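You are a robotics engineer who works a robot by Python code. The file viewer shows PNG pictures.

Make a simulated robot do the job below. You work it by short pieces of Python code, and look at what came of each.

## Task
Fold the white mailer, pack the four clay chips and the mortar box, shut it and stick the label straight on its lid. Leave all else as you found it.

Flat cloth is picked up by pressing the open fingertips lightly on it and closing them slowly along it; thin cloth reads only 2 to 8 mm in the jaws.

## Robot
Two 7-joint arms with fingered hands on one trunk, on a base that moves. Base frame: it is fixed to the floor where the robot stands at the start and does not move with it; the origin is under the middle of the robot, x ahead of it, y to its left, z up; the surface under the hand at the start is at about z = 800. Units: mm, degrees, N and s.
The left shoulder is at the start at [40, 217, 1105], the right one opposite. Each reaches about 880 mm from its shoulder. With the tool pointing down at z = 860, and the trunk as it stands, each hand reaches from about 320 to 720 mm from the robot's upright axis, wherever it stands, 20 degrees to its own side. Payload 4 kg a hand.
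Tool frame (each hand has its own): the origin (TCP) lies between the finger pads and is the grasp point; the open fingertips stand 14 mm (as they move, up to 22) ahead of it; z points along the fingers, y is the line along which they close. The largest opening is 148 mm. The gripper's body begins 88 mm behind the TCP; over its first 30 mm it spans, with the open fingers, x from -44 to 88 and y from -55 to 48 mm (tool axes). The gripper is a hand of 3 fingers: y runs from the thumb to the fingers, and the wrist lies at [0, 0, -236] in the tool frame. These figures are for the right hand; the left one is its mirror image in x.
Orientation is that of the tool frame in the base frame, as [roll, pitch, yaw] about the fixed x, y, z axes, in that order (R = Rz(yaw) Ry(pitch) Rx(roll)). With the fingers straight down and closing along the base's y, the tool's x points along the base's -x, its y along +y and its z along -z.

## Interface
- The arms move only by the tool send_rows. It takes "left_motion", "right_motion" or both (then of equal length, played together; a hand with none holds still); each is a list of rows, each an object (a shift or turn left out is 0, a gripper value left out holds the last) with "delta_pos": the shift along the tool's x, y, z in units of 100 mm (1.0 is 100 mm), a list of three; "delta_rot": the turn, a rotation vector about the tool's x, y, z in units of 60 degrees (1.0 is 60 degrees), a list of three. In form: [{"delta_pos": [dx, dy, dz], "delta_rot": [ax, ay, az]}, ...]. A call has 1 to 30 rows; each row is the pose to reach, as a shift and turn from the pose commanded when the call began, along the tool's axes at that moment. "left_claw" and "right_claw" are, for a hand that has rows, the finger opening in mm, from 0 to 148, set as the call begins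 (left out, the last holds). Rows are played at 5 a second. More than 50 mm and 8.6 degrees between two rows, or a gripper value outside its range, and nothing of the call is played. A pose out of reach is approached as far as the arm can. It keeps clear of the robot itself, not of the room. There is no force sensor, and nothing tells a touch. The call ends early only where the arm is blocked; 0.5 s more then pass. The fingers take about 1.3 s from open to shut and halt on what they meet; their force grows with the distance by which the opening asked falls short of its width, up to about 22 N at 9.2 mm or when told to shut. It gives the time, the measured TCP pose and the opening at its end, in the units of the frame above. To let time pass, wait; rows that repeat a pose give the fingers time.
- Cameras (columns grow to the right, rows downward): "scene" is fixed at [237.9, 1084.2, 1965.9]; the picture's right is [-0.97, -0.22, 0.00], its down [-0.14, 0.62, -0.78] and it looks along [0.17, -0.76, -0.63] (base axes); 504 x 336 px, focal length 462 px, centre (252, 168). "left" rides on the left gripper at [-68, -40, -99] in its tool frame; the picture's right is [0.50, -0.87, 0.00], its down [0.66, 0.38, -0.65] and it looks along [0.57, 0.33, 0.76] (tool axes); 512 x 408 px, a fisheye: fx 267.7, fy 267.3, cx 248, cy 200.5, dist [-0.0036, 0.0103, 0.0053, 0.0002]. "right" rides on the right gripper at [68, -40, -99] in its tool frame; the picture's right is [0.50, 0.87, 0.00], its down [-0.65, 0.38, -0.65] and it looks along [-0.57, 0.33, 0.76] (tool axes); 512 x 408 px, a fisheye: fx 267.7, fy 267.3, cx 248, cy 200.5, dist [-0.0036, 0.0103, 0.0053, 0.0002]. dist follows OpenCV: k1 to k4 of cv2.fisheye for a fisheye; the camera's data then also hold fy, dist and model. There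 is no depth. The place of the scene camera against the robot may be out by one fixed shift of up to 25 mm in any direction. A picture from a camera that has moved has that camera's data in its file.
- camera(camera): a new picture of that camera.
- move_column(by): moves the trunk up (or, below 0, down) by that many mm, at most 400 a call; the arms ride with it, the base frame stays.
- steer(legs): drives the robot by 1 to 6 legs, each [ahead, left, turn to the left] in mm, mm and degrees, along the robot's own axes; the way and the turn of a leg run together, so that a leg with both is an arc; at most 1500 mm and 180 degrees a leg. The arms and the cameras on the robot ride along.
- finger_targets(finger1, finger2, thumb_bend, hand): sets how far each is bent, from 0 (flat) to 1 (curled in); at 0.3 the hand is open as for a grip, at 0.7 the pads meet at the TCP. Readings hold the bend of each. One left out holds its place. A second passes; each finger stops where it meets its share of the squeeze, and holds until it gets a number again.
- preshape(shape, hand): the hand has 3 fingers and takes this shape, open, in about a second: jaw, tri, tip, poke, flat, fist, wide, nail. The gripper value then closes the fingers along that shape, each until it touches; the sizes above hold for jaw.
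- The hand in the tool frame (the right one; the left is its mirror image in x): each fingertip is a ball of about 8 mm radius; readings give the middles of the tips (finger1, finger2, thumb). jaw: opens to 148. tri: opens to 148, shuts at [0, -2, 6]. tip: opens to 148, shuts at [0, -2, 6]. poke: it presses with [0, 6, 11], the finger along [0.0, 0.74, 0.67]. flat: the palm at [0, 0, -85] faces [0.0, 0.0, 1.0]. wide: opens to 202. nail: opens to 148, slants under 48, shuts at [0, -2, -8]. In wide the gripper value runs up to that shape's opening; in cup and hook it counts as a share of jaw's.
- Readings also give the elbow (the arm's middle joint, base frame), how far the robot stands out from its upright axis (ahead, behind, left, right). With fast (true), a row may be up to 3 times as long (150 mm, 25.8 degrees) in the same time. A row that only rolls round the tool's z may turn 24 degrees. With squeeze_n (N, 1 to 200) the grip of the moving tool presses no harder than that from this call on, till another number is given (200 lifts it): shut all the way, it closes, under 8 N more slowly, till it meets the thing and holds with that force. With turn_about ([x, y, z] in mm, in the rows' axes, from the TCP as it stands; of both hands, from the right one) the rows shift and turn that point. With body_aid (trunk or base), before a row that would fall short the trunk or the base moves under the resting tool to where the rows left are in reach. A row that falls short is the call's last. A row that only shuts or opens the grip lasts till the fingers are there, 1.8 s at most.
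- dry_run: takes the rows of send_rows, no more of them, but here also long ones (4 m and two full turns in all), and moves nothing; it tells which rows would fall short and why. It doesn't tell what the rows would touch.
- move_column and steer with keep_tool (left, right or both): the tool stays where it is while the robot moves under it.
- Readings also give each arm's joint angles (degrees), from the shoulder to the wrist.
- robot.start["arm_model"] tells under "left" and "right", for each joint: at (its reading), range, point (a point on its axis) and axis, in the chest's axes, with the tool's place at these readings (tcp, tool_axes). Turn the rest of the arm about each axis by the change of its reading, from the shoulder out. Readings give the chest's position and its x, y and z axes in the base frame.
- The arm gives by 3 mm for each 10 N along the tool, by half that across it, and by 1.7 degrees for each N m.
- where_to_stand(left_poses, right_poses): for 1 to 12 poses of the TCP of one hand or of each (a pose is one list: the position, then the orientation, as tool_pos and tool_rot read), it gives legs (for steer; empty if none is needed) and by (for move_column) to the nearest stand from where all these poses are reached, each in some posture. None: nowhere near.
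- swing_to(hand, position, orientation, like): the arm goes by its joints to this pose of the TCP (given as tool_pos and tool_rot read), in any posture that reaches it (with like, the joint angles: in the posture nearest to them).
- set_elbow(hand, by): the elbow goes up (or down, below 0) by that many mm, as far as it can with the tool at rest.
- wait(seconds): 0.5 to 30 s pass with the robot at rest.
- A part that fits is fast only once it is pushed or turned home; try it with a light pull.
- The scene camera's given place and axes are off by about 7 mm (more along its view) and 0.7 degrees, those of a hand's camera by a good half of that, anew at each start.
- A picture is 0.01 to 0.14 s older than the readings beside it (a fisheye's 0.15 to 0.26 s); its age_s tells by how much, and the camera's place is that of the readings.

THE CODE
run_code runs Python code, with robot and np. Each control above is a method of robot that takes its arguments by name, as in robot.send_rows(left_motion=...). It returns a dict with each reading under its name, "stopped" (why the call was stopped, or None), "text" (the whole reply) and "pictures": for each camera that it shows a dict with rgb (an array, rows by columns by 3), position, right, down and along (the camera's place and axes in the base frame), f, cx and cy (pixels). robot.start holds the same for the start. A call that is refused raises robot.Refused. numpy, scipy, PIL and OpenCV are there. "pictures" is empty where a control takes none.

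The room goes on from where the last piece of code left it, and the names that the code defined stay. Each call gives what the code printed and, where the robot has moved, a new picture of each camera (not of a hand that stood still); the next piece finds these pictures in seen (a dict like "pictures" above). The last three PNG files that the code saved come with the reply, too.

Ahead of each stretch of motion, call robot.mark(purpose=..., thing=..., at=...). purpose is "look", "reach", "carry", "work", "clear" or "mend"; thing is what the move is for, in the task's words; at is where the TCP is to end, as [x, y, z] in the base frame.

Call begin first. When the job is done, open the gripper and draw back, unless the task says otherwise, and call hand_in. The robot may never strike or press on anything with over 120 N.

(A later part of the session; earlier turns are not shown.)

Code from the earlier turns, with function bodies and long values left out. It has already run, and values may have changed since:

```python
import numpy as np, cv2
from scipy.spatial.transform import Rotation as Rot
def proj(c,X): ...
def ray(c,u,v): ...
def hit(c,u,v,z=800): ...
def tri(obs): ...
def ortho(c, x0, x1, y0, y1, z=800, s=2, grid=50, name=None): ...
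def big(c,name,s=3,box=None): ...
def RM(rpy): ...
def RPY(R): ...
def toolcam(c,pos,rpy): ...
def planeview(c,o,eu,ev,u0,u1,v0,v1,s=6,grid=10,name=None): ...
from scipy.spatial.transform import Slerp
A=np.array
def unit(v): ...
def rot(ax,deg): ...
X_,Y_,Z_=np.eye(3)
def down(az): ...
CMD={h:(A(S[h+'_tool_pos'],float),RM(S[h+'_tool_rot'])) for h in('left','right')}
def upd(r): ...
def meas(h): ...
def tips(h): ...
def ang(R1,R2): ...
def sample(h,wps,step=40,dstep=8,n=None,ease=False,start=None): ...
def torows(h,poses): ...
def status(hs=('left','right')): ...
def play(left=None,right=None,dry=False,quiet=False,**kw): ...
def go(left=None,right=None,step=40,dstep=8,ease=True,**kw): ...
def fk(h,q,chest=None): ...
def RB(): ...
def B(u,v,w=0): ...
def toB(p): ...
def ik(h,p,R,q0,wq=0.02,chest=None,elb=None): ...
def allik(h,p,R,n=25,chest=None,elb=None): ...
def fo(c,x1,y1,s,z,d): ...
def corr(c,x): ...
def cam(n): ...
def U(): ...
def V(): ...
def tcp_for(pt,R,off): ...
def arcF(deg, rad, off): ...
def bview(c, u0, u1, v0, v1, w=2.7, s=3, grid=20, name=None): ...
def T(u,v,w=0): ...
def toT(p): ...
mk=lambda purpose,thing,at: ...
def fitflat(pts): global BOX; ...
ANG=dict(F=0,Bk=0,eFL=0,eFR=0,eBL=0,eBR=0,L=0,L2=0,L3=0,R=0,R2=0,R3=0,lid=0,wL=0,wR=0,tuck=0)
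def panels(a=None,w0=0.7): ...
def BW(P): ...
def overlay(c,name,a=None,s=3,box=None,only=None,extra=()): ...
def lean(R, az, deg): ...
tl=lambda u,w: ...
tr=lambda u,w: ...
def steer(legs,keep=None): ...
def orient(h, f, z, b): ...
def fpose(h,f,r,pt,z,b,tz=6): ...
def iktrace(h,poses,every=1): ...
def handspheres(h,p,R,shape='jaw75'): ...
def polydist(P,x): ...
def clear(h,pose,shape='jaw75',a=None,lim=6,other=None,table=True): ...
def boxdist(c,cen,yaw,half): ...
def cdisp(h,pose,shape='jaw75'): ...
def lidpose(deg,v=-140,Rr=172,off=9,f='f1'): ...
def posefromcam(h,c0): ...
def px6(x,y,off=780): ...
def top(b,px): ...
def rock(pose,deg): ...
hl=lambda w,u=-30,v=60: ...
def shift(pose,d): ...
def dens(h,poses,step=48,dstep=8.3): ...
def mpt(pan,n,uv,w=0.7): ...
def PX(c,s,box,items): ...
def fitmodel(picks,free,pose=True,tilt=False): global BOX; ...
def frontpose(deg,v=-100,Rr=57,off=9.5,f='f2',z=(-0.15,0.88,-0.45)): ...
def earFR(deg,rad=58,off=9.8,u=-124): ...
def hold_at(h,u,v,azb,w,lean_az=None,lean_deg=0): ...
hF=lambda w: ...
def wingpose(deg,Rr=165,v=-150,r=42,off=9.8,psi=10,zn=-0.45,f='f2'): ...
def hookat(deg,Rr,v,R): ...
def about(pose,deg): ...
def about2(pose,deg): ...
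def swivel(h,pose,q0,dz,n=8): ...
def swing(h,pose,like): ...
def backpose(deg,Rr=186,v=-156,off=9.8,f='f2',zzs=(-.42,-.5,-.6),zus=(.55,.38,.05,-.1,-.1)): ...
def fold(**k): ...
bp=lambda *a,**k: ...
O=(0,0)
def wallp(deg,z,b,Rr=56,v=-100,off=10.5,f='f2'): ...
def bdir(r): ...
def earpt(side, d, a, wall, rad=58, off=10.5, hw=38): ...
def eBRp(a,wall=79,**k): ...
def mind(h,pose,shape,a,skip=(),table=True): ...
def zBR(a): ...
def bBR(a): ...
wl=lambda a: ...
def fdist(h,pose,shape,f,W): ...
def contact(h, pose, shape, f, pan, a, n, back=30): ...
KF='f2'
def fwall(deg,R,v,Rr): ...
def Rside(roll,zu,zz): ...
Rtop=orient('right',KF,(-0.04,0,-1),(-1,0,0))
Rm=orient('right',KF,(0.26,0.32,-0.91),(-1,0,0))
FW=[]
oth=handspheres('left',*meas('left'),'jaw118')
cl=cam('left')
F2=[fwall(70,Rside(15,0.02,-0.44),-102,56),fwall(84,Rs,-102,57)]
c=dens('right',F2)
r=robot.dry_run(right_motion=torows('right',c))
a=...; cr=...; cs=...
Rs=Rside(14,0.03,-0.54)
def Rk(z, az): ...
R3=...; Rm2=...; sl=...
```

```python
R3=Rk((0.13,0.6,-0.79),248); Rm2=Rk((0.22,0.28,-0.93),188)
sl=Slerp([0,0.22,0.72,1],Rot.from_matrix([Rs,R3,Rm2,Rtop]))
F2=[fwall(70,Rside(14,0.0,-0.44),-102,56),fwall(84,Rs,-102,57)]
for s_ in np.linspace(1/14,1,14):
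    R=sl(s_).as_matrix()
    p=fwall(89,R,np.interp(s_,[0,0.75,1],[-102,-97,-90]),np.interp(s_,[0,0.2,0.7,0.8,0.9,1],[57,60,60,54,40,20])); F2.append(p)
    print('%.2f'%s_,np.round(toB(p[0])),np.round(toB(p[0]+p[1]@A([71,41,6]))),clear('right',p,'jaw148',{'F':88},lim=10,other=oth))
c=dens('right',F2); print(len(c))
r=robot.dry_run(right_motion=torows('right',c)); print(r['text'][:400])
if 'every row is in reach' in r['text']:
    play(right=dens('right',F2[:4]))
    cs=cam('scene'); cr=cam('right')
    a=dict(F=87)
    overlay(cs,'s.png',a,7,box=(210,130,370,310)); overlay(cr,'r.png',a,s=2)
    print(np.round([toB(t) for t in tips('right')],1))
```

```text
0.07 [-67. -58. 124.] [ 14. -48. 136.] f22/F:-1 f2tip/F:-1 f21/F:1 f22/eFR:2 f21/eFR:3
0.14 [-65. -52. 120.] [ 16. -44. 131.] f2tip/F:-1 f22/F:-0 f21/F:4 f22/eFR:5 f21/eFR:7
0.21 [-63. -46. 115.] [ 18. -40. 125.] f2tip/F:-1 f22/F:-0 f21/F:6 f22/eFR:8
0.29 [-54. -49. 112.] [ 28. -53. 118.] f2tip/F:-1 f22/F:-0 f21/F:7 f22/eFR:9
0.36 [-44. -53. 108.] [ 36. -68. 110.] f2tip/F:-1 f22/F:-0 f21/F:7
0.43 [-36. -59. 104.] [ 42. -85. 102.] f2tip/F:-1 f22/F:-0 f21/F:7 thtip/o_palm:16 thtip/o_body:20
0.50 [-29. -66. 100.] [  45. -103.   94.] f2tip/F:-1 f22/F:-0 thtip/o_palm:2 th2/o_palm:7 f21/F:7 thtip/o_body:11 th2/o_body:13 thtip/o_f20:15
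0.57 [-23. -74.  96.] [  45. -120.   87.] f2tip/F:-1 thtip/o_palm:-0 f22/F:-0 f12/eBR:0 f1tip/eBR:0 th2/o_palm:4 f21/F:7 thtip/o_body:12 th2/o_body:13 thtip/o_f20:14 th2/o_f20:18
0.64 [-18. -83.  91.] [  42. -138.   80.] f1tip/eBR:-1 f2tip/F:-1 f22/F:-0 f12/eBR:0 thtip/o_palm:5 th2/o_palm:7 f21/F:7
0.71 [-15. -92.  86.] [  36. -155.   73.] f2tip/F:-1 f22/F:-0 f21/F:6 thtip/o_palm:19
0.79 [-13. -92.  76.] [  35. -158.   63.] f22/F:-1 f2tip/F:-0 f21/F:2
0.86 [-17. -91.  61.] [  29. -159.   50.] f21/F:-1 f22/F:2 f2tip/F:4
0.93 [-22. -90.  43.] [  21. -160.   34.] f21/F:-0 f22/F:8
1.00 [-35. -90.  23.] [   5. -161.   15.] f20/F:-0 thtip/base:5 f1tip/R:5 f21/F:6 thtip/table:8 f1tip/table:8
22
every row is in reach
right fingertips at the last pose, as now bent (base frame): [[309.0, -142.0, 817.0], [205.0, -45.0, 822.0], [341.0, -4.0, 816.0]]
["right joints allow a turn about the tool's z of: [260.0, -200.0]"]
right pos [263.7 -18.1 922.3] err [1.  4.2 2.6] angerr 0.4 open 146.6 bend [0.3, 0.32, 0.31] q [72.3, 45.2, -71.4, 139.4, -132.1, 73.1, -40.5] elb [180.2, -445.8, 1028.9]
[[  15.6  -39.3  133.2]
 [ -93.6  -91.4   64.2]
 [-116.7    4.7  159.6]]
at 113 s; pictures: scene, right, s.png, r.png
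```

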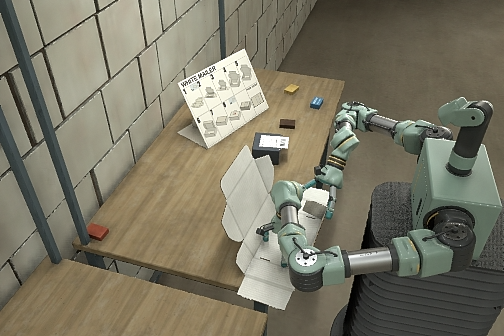

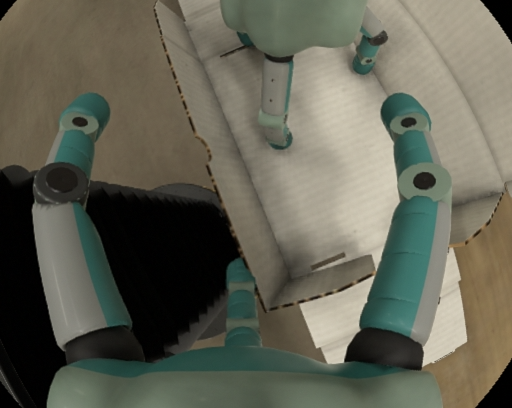

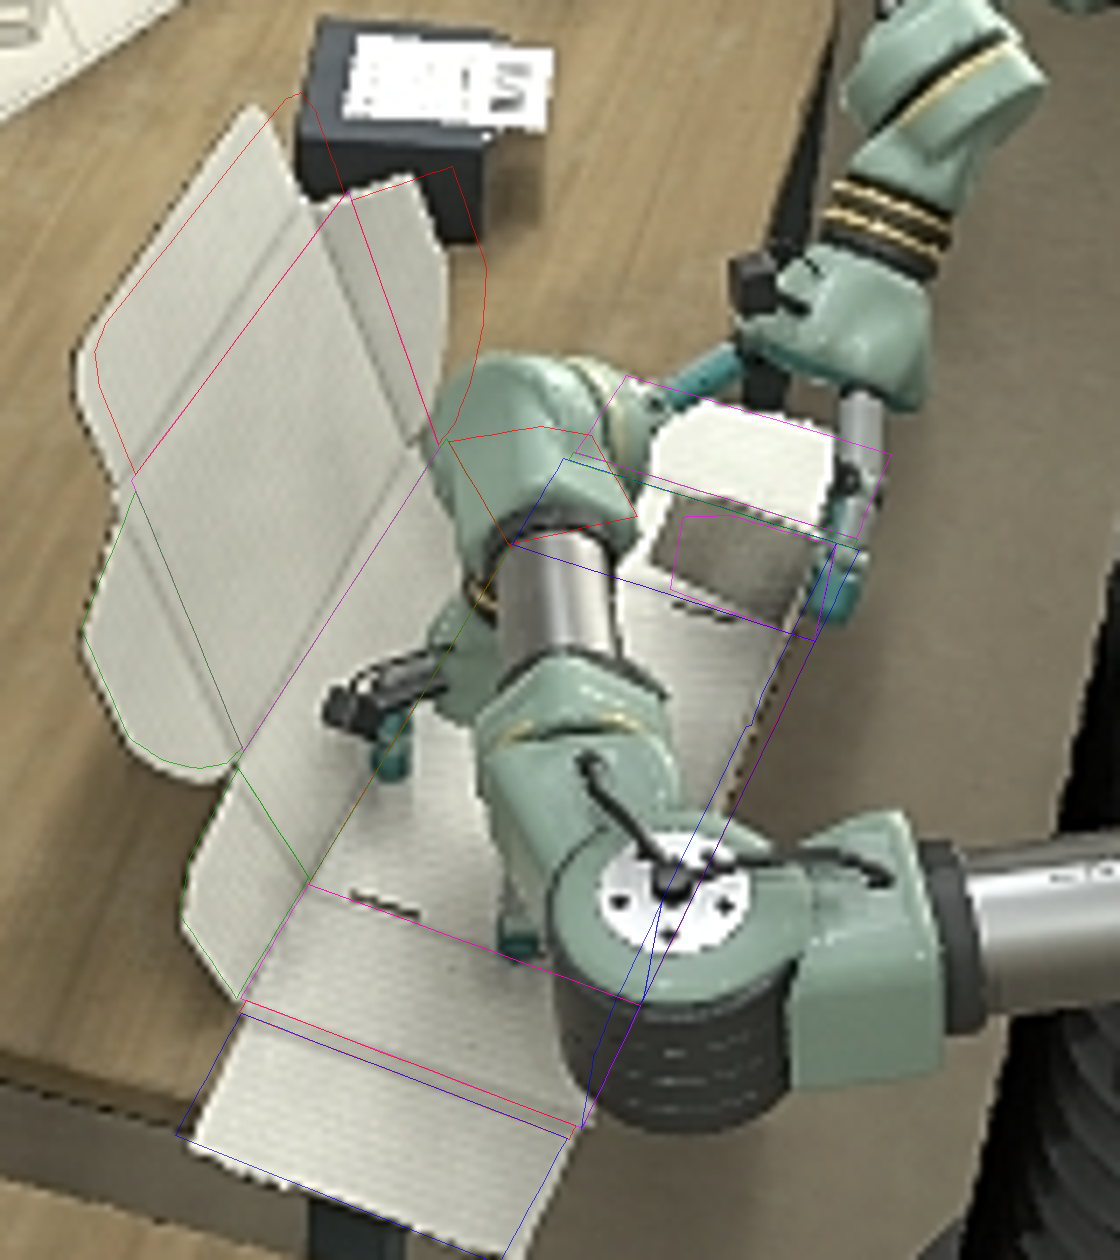

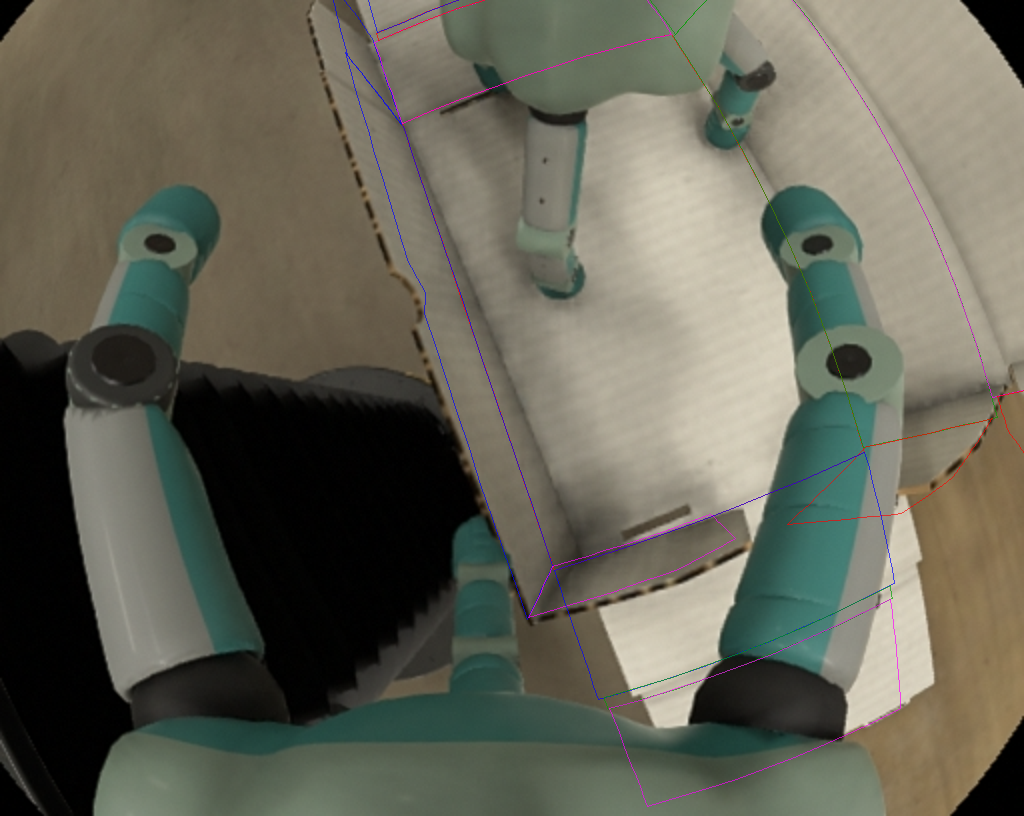

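```python
cl=cam('left')
big(cr,'r.png',3); big(cl,'l.png',3); big(cs,'s.png',8,box=(210,135,350,310))
```

```text
at 113 s; pictures: r.png, l.png, s.png
```

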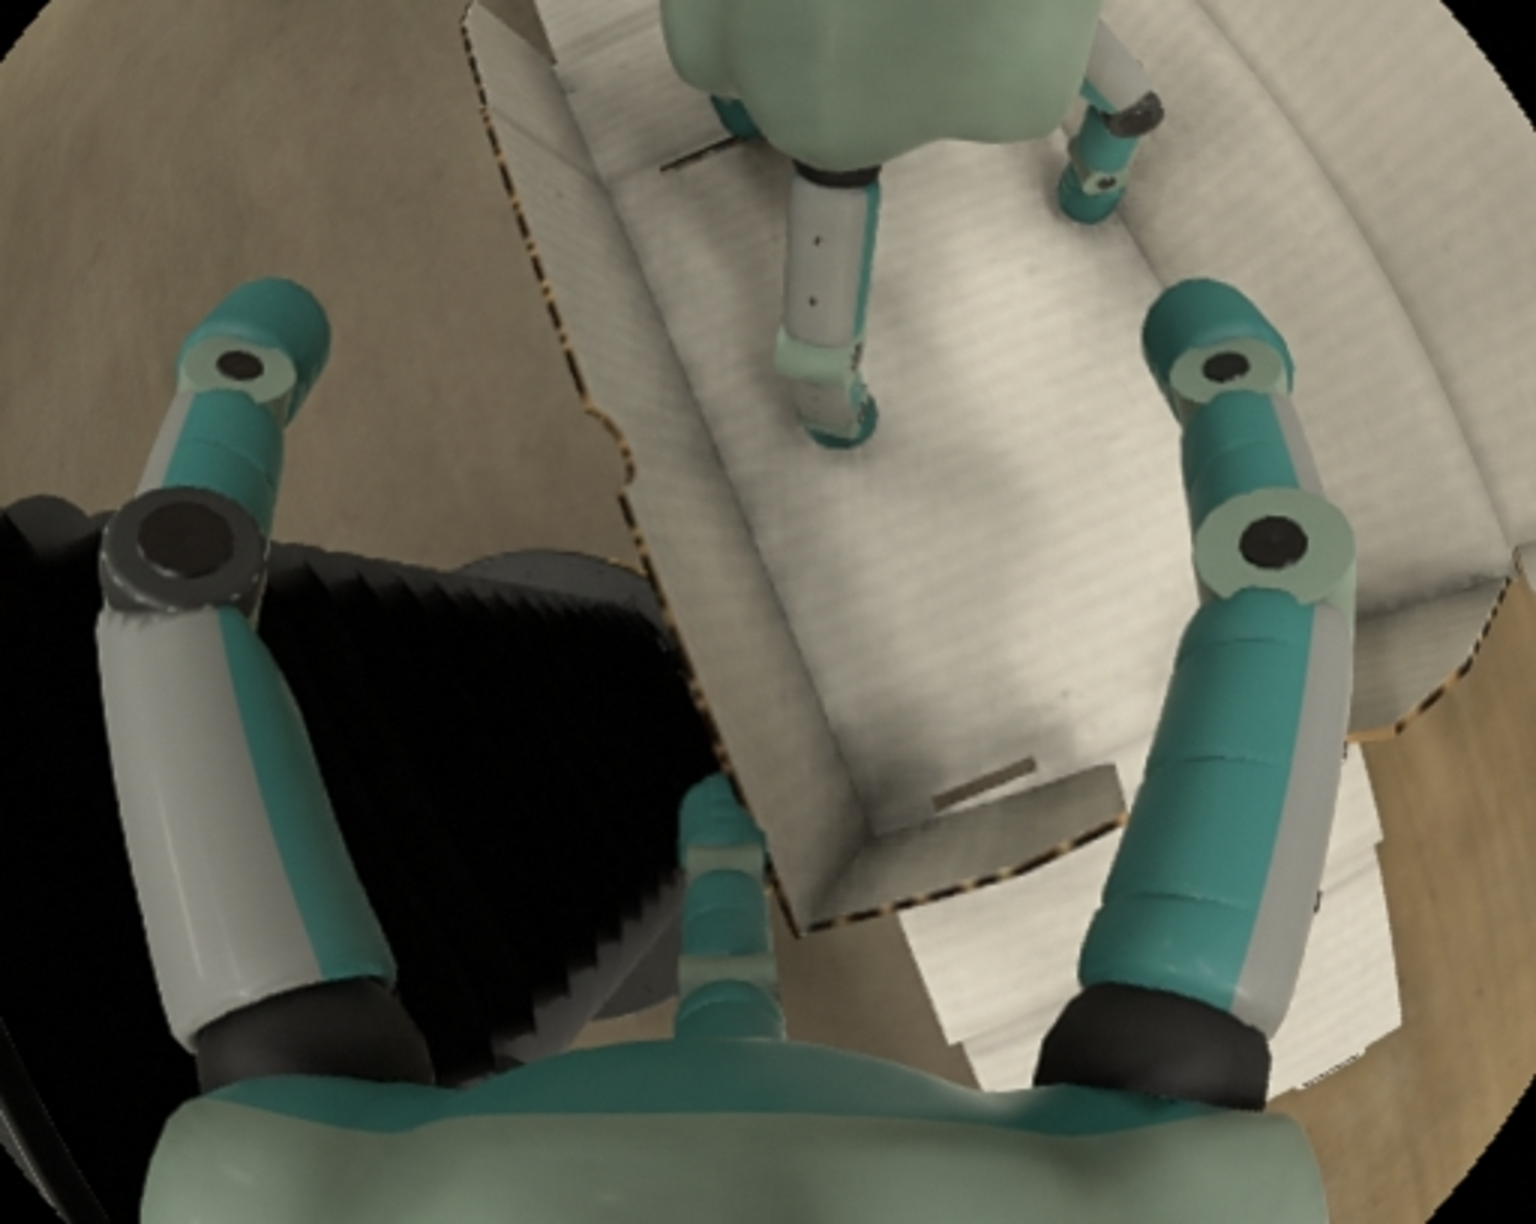

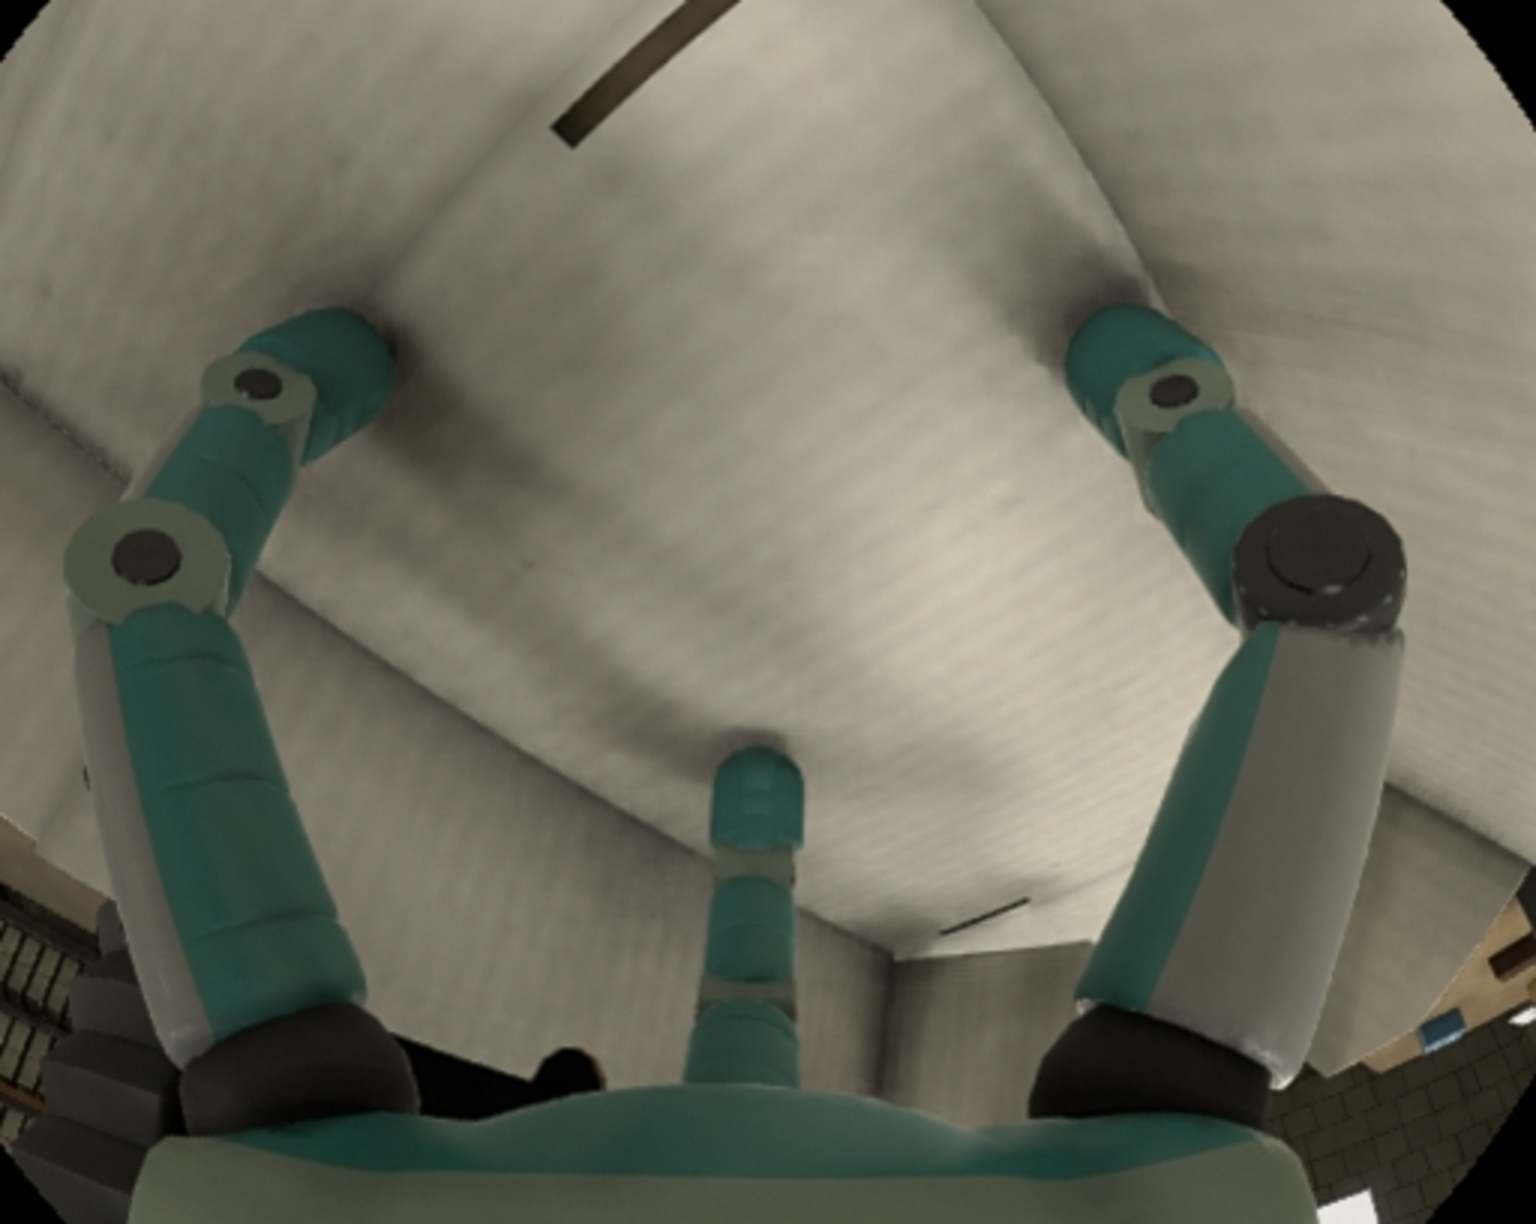

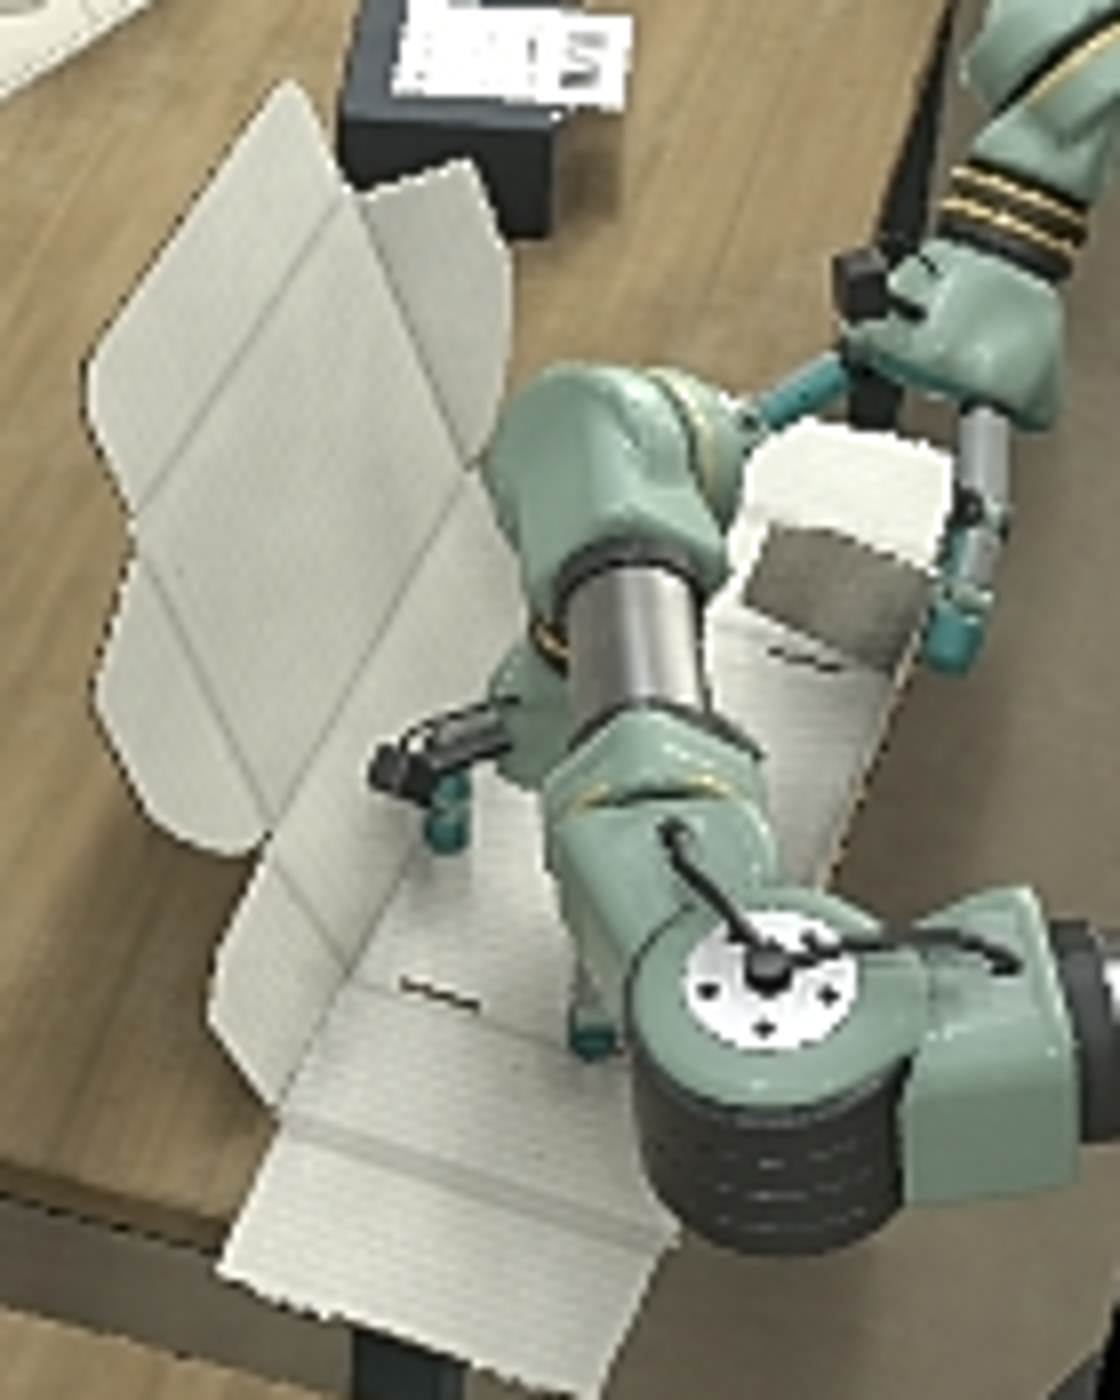

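```python
pk=PX(cr,3,O,[('base',(-60,-119.5),(935,805)),('base',(-26,-119.5),(1034,764)),('base',(-60,119.5),(661,169)),('F',(-154,-122.5),(797,935)),('F',(-154,-10.7),(622,490)),('F',(-154,10.7),(588,405)),('F',(-154,122.5),(487,108)),('Bk',(153,-122.5),(1510,577)),('eBR',(136,-199.5),(1398,735)),('R3',(75.3,-275.5),(1400,1024)),('eFR',(-136,-199.5),(1125,818))])
pk+=PX(cl,3,O,[('base',(-60,-119.5),(941,934)),('base',(-26,-119.5),(1029,900)),('base',(26,119.5),(562,138))])
pk+=PX(cs,8,(210,135,350,310),[('lid',(312,-114),(357,195)),('lid',(312,114),(138,535)),('L3',(75.3,275.5),(217,1272)),('L3',(-75.3,275.5),(593,1400)),('lid',(154.5,-114),(468,468)),('lid',(154.5,114),(275,825)),('base',(60,119.5),(401,985)),('base',(26,119.5),(478,1007))])
ANG['F']=80
fitmodel(pk,['Bk','lid','F','eBR','eFR'],pose=True)
status(); oth=handspheres('left',*meas('left'),'jaw118')
print(np.round([toB(t) for t in tips('right')],1)); print(np.round([toB(t) for t in tips('left')],1))
print(clear('right',CMD['right'],'jaw148',lim=10,other=oth))
```

```text
c [345.6  15.9] T [-250.1   20.7] yaw -9.4 tilt None {'Bk': 58.4, 'lid': 12.4, 'F': 76.0, 'eBR': 82.0, 'eFR': 88.0}
res [0.4 1.2 1.5 0.5 0.7 2.3 1.  1.  0.2 1.3 0.1 1.3 1.2 1.2 1.2 0.9 1.2 1.3 1.2 1.6 0.6 0.9]
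left pos [354.5  69.6 816.3] err [ 1.2 -0.8 11.8] angerr 0.4 open 117.7 bend [0.38, 0.39, 0.38] q [81.5, 21.7, -87.2, 98.5, -133.3, 110.4, 20.4] elb [257.7, 334.0, 1055.5]
right pos [263.7 -18.1 922.3] err [1.  4.2 2.6] angerr 0.4 open 146.6 bend [0.3, 0.32, 0.31] q [72.3, 45.2, -71.4, 139.4, -132.1, 73.1, -40.5] elb [180.2, -445.8, 1028.9]
[[   6.   -42.9  133.2]
 [-105.9  -89.    64.2]
 [-123.8    8.3  159.6]]
[[-22.4 118.9  10.5]
 [-38.7   2.2  10.4]
 [ 65.9  42.   10.1]]
f22/F:-2 f2tip/F:-1 f21/F:5 f22/eFR:7 f21/eFR:9
at 113 s; pictures: none, as the robot has not moved
```

```python
Rtop=orient('right',KF,(-0.04,0,-1),(-1,0,0))
Rc=CMD['right'][1]
def trans(keys,ts,n=12):
    sl=Slerp(ts,Rot.from_matrix(keys)); G=[]
    for s_ in np.linspace(1/n,1,n):
        R=sl(s_).as_matrix(); wd=np.interp(s_,[0,0.7,1],[79,82,89])
        p=fwall(wd,R,np.interp(s_,[0,0.3,0.75,1],[-95,-104,-102,-91]),np.interp(s_,[0,0.3,0.7,0.8,0.9,1],[58,58,59,54,40,20])); G.append(p)
        print('%.2f'%s_,np.round(toB(p[0])),np.round(toB(p[0]+p[1]@A([71,41,6]))),round(np.linalg.norm(p[0]-236*p[1][:,2]-A([-90,-210,1100]))),clear('right',p,'jaw148',{'F':wd},lim=8,other=oth))
    return G
G=trans([Rc,Rk((0.17,0.52,-0.84),222),Rk((0.22,0.26,-0.94),186),Rtop],[0,0.3,0.68,1])
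c=dens('right',G); print(len(c))
r=robot.dry_run(right_motion=torows('right',c)); print(r['text'][:400])
```

```text
0.08 [-64. -52. 111.] [ 18. -56. 117.] 306 f22/F:1 f2tip/F:2 f21/F:3 f21/eFR:8
0.17 [-55. -57. 107.] [ 26. -70. 106.] 313 f22/F:1 f2tip/F:2 f21/F:3 f22/eFR:7 f21/eFR:7
0.25 [-47. -63. 101.] [ 32. -85.  96.] 322 f22/F:0 f2tip/F:2 f21/F:3 f22/eFR:6 f21/eFR:7
0.33 [-40. -70.  96.] [  36. -101.   87.] 328 f22/F:0 f2tip/F:2 f21/F:4 f22/eFR:6 f21/eFR:7 thtip/o_palm:14
0.42 [-34. -76.  93.] [  37. -117.   82.] 331 f22/F:1 f2tip/F:2 f21/F:4 f22/eFR:7 f12/eBR:7 thtip/o_palm:7 f1tip/eBR:8 th2/o_palm:12 thtip/o_f20:18
0.50 [-29. -83.  90.] [  36. -133.   77.] 334 f1tip/eBR:-6 f12/eBR:-2 f22/F:1 f2tip/F:2 f21/F:5 thtip/o_palm:6 f22/eFR:8 th2/o_palm:9
0.58 [-26. -91.  86.] [  32. -148.   73.] 339 f22/F:1 f2tip/F:2 f21/F:5 f1tip/eBR:6 thtip/o_palm:13 th2/o_palm:15
0.67 [-23. -99.  83.] [  27. -163.   70.] 344 f22/F:1 f2tip/F:1 f21/F:5
0.75 [ -21. -100.   76.] [  26. -167.   64.] 364 f22/F:1 f2tip/F:2 f21/F:3
0.83 [-21. -97.  63.] [  24. -165.   52.] 386 f21/F:1 f22/F:3 f2tip/F:6
0.92 [-23. -94.  45.] [  20. -163.   35.] 407 f21/F:1 f22/F:8
1.00 [-35. -91.  23.] [   5. -162.   15.] 421 f20/F:1 thtip/base:5 f1tip/R:5 f21/F:7 thtip/table:8 f1tip/table:8
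12
every row is in reach
right fingertips at the last pose, as now bent (base frame): [[326.0, -143.0, 816.0], [221.0, -52.0, 819.0], [350.0, -3.0, 816.0]]
at 113 s; pictures: scene
```

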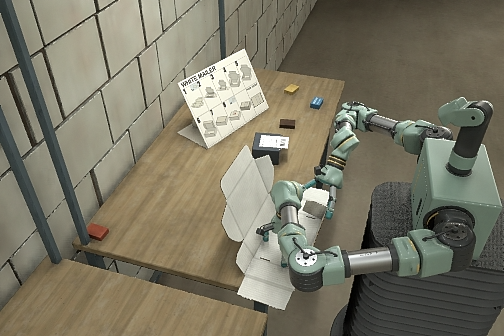

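```python
G=trans([Rc,Rk((0.27,0.5,-0.82),226),Rk((0.34,0.25,-0.91),186),Rtop],[0,0.28,0.64,1],n=13)
c=dens('right',G); print(len(c))
r=robot.dry_run(right_motion=torows('right',c)); print(r['text'][:400])
```

```text
0.08 [-67. -51. 113.] [ 15. -54. 122.] 298 f22/F:0 f2tip/F:1 f21/F:3
0.15 [-60. -55. 110.] [ 21. -66. 117.] 298 f22/F:0 f2tip/F:1 f21/F:4 f22/eFR:8
0.23 [-53. -59. 107.] [ 26. -78. 112.] 300 f22/F:0 f2tip/F:1 f21/F:4 f22/eFR:7
0.31 [-47. -66. 104.] [ 31. -93. 107.] 302 f2tip/F:1 f22/F:1 f21/F:5 f22/eFR:7
0.38 [-40. -73. 102.] [  33. -111.  102.] 304 f2tip/F:1 f22/F:1 f21/F:6 f22/eFR:8 thtip/o_palm:13 th2/o_palm:17
0.46 [-34. -81.  99.] [  33. -129.   96.] 307 f2tip/F:1 f22/F:1 f21/F:6 f1tip/eBR:7 thtip/o_palm:11 th2/o_palm:15
0.54 [-29. -90.  96.] [  30. -147.   91.] 311 f2tip/F:1 f22/F:1 f21/F:7 thtip/o_palm:12 th2/o_palm:16
0.62 [ -26. -100.   93.] [  24. -164.   86.] 315 f2tip/F:1 f22/F:1 f21/F:7
0.69 [ -24. -102.   88.] [  23. -169.   80.] 333 f22/F:0 f2tip/F:1 f21/F:6
0.77 [ -20. -100.   78.] [  25. -169.   70.] 359 f22/F:1 f2tip/F:1 f21/F:3
0.85 [-20. -97.  63.] [  23. -166.   56.] 383 f21/F:1 f22/F:4 f2tip/F:6
0.92 [-23. -94.  45.] [  19. -164.   37.] 406 f21/F:1
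1.00 [-35. -91.  23.] [   5. -162.   15.] 421 f20/F:1 thtip/base:5 f1tip/R:5 f21/F:7 thtip/table:8 f1tip/table:8
17
every row is in reach
right fingertips at the last pose, as now bent (base frame): [[326.0, -143.0, 816.0], [221.0, -52.0, 819.0], [350.0, -3.0, 816.0]]
at 113 s; pictures: scene
```

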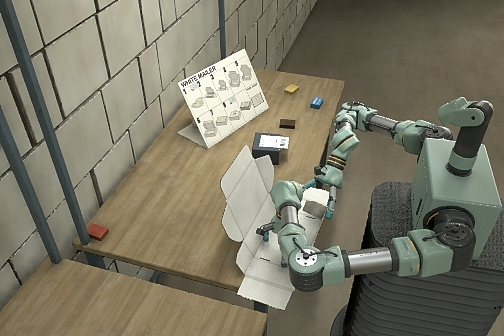

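```python
c=dens('right',G[:11])
Lp=(A([CMD['left'][0][0],CMD['left'][0][1],799.5]),CMD['left'][1])
play(left=[Lp],right=[CMD['right']]+c)
cs=cam('scene'); cr=cam('right')
a=dict(F=83)
overlay(cs,'s.png',a,7,box=(210,130,370,310)); overlay(cr,'r.png',a,s=3)
print(np.round([toB(t) for t in tips('right')],1))
```

```text
["left joints allow a turn about the tool's z of: [210.0, -170.0]", "right joints allow a turn about the tool's z of: [190.0, -190.0]"]
left pos [352.7  69.3 817.3] err [-0.6 -1.1 17.8] angerr 0.9 open 119.8 bend [0.37, 0.37, 0.38] q [81.6, 21.4, -87.4, 98.3, -133.7, 110.7, 21.2] elb [262.7, 333.7, 1052.0]
right pos [310.9 -73.1 867.6] err [1.4 3.2 4.1] angerr 0.4 open 146.6 bend [0.3, 0.31, 0.31] q [80.8, 30.6, -79.0, 120.6, -141.0, 116.0, -2.3] elb [239.9, -364.7, 1058.5]
[[  23.8 -162.6   59.6]
 [ -98.3  -95.2   51.3]
 [  20.   -21.7   76. ]]
at 117 s; pictures: scene, right, s.png, r.png
```

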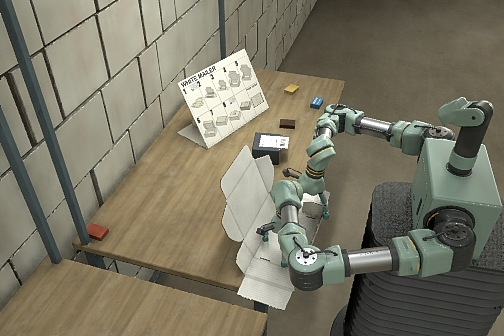

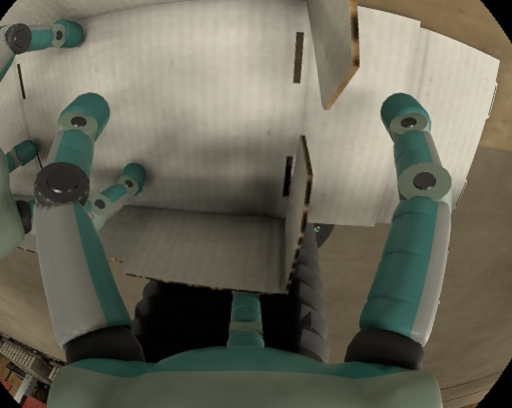

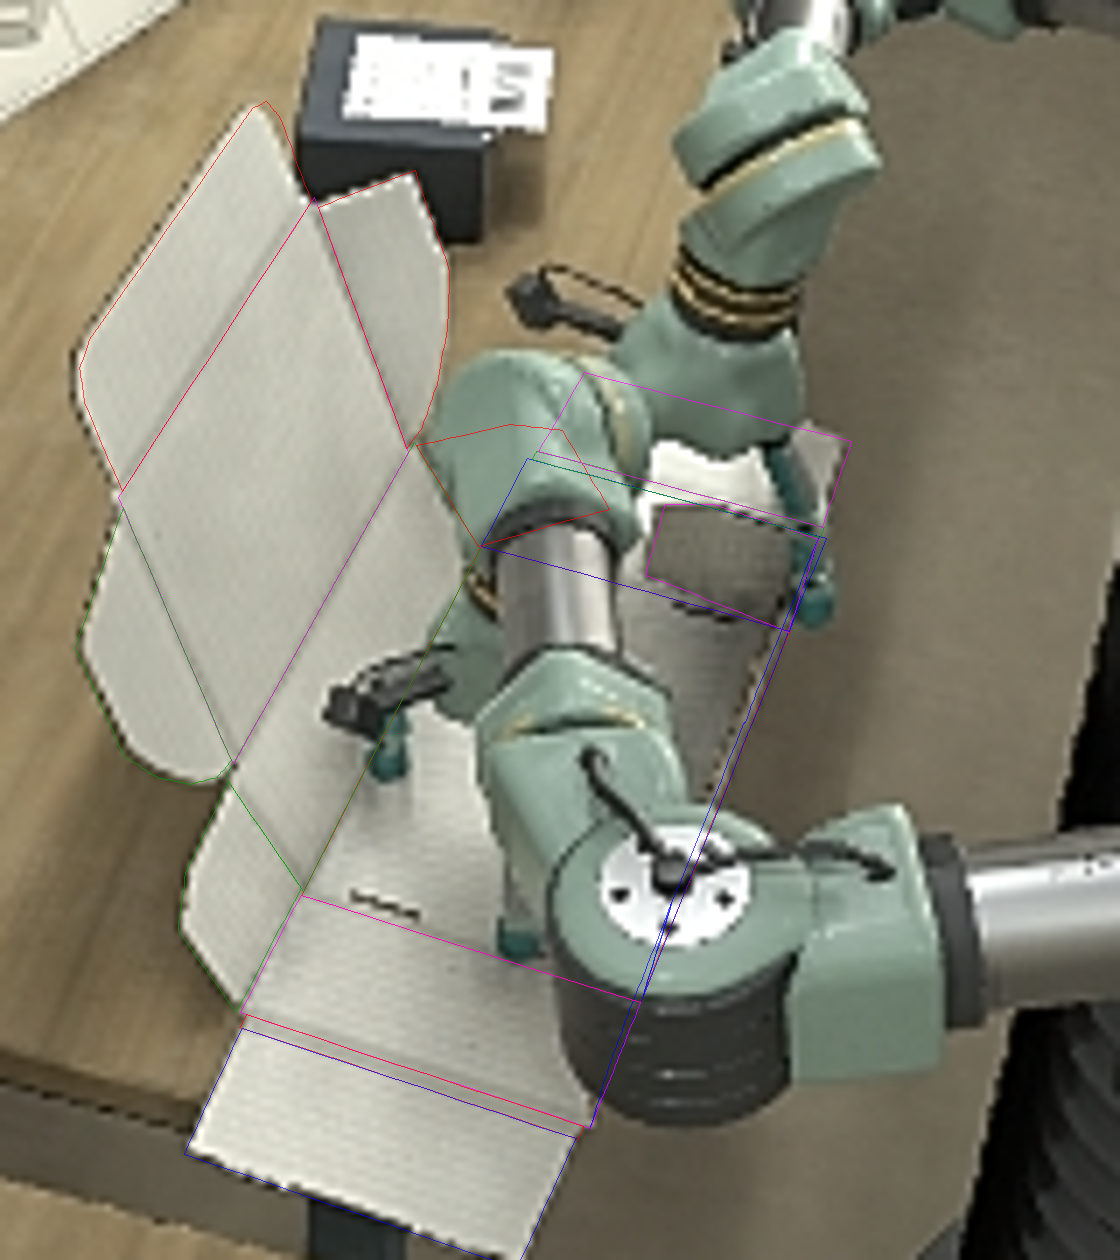

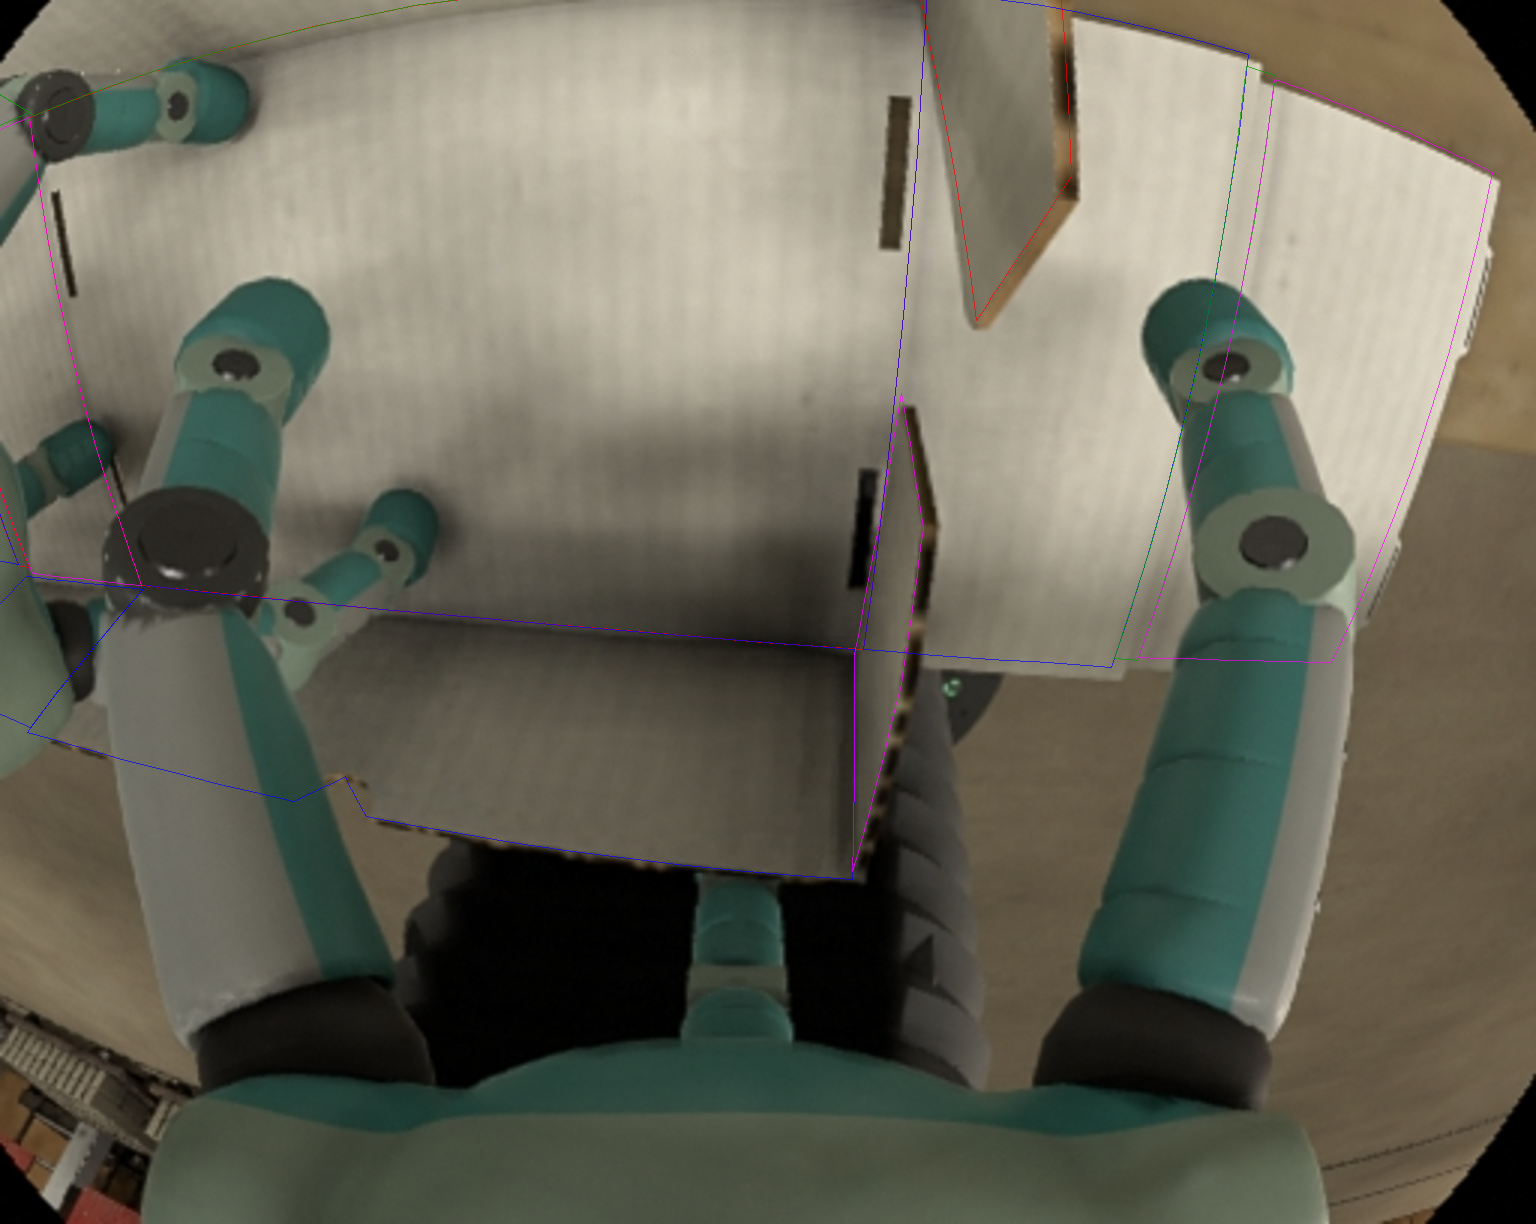

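```python
c=dens('right',[G[11],shift(G[12],(0,0,-3))],step=14)
play(right=c)
cs=cam('scene'); cr=cam('right'); cl=cam('left')
a=dict(F=89)
overlay(cl,'l.png',a,s=2); overlay(cr,'r.png',a,s=3)
print(np.round([toB(t) for t in tips('right')],1))
```

```text
["right joints allow a turn about the tool's z of: [200.0, -180.0]"]
right pos [295.7 -65.2 823. ] err [-0.2  2.9  3.2] angerr 0.6 open 146.5 bend [0.3, 0.31, 0.31] q [78.0, 26.0, -83.0, 111.8, -137.1, 117.5, -4.6] elb [246.8, -338.3, 1039.3]
[[   4.5 -159.2   15.6]
 [-116.7  -87.2   20. ]
 [   5.6  -17.3   16.9]]
at 119 s; pictures: scene, right, l.png, r.png
```

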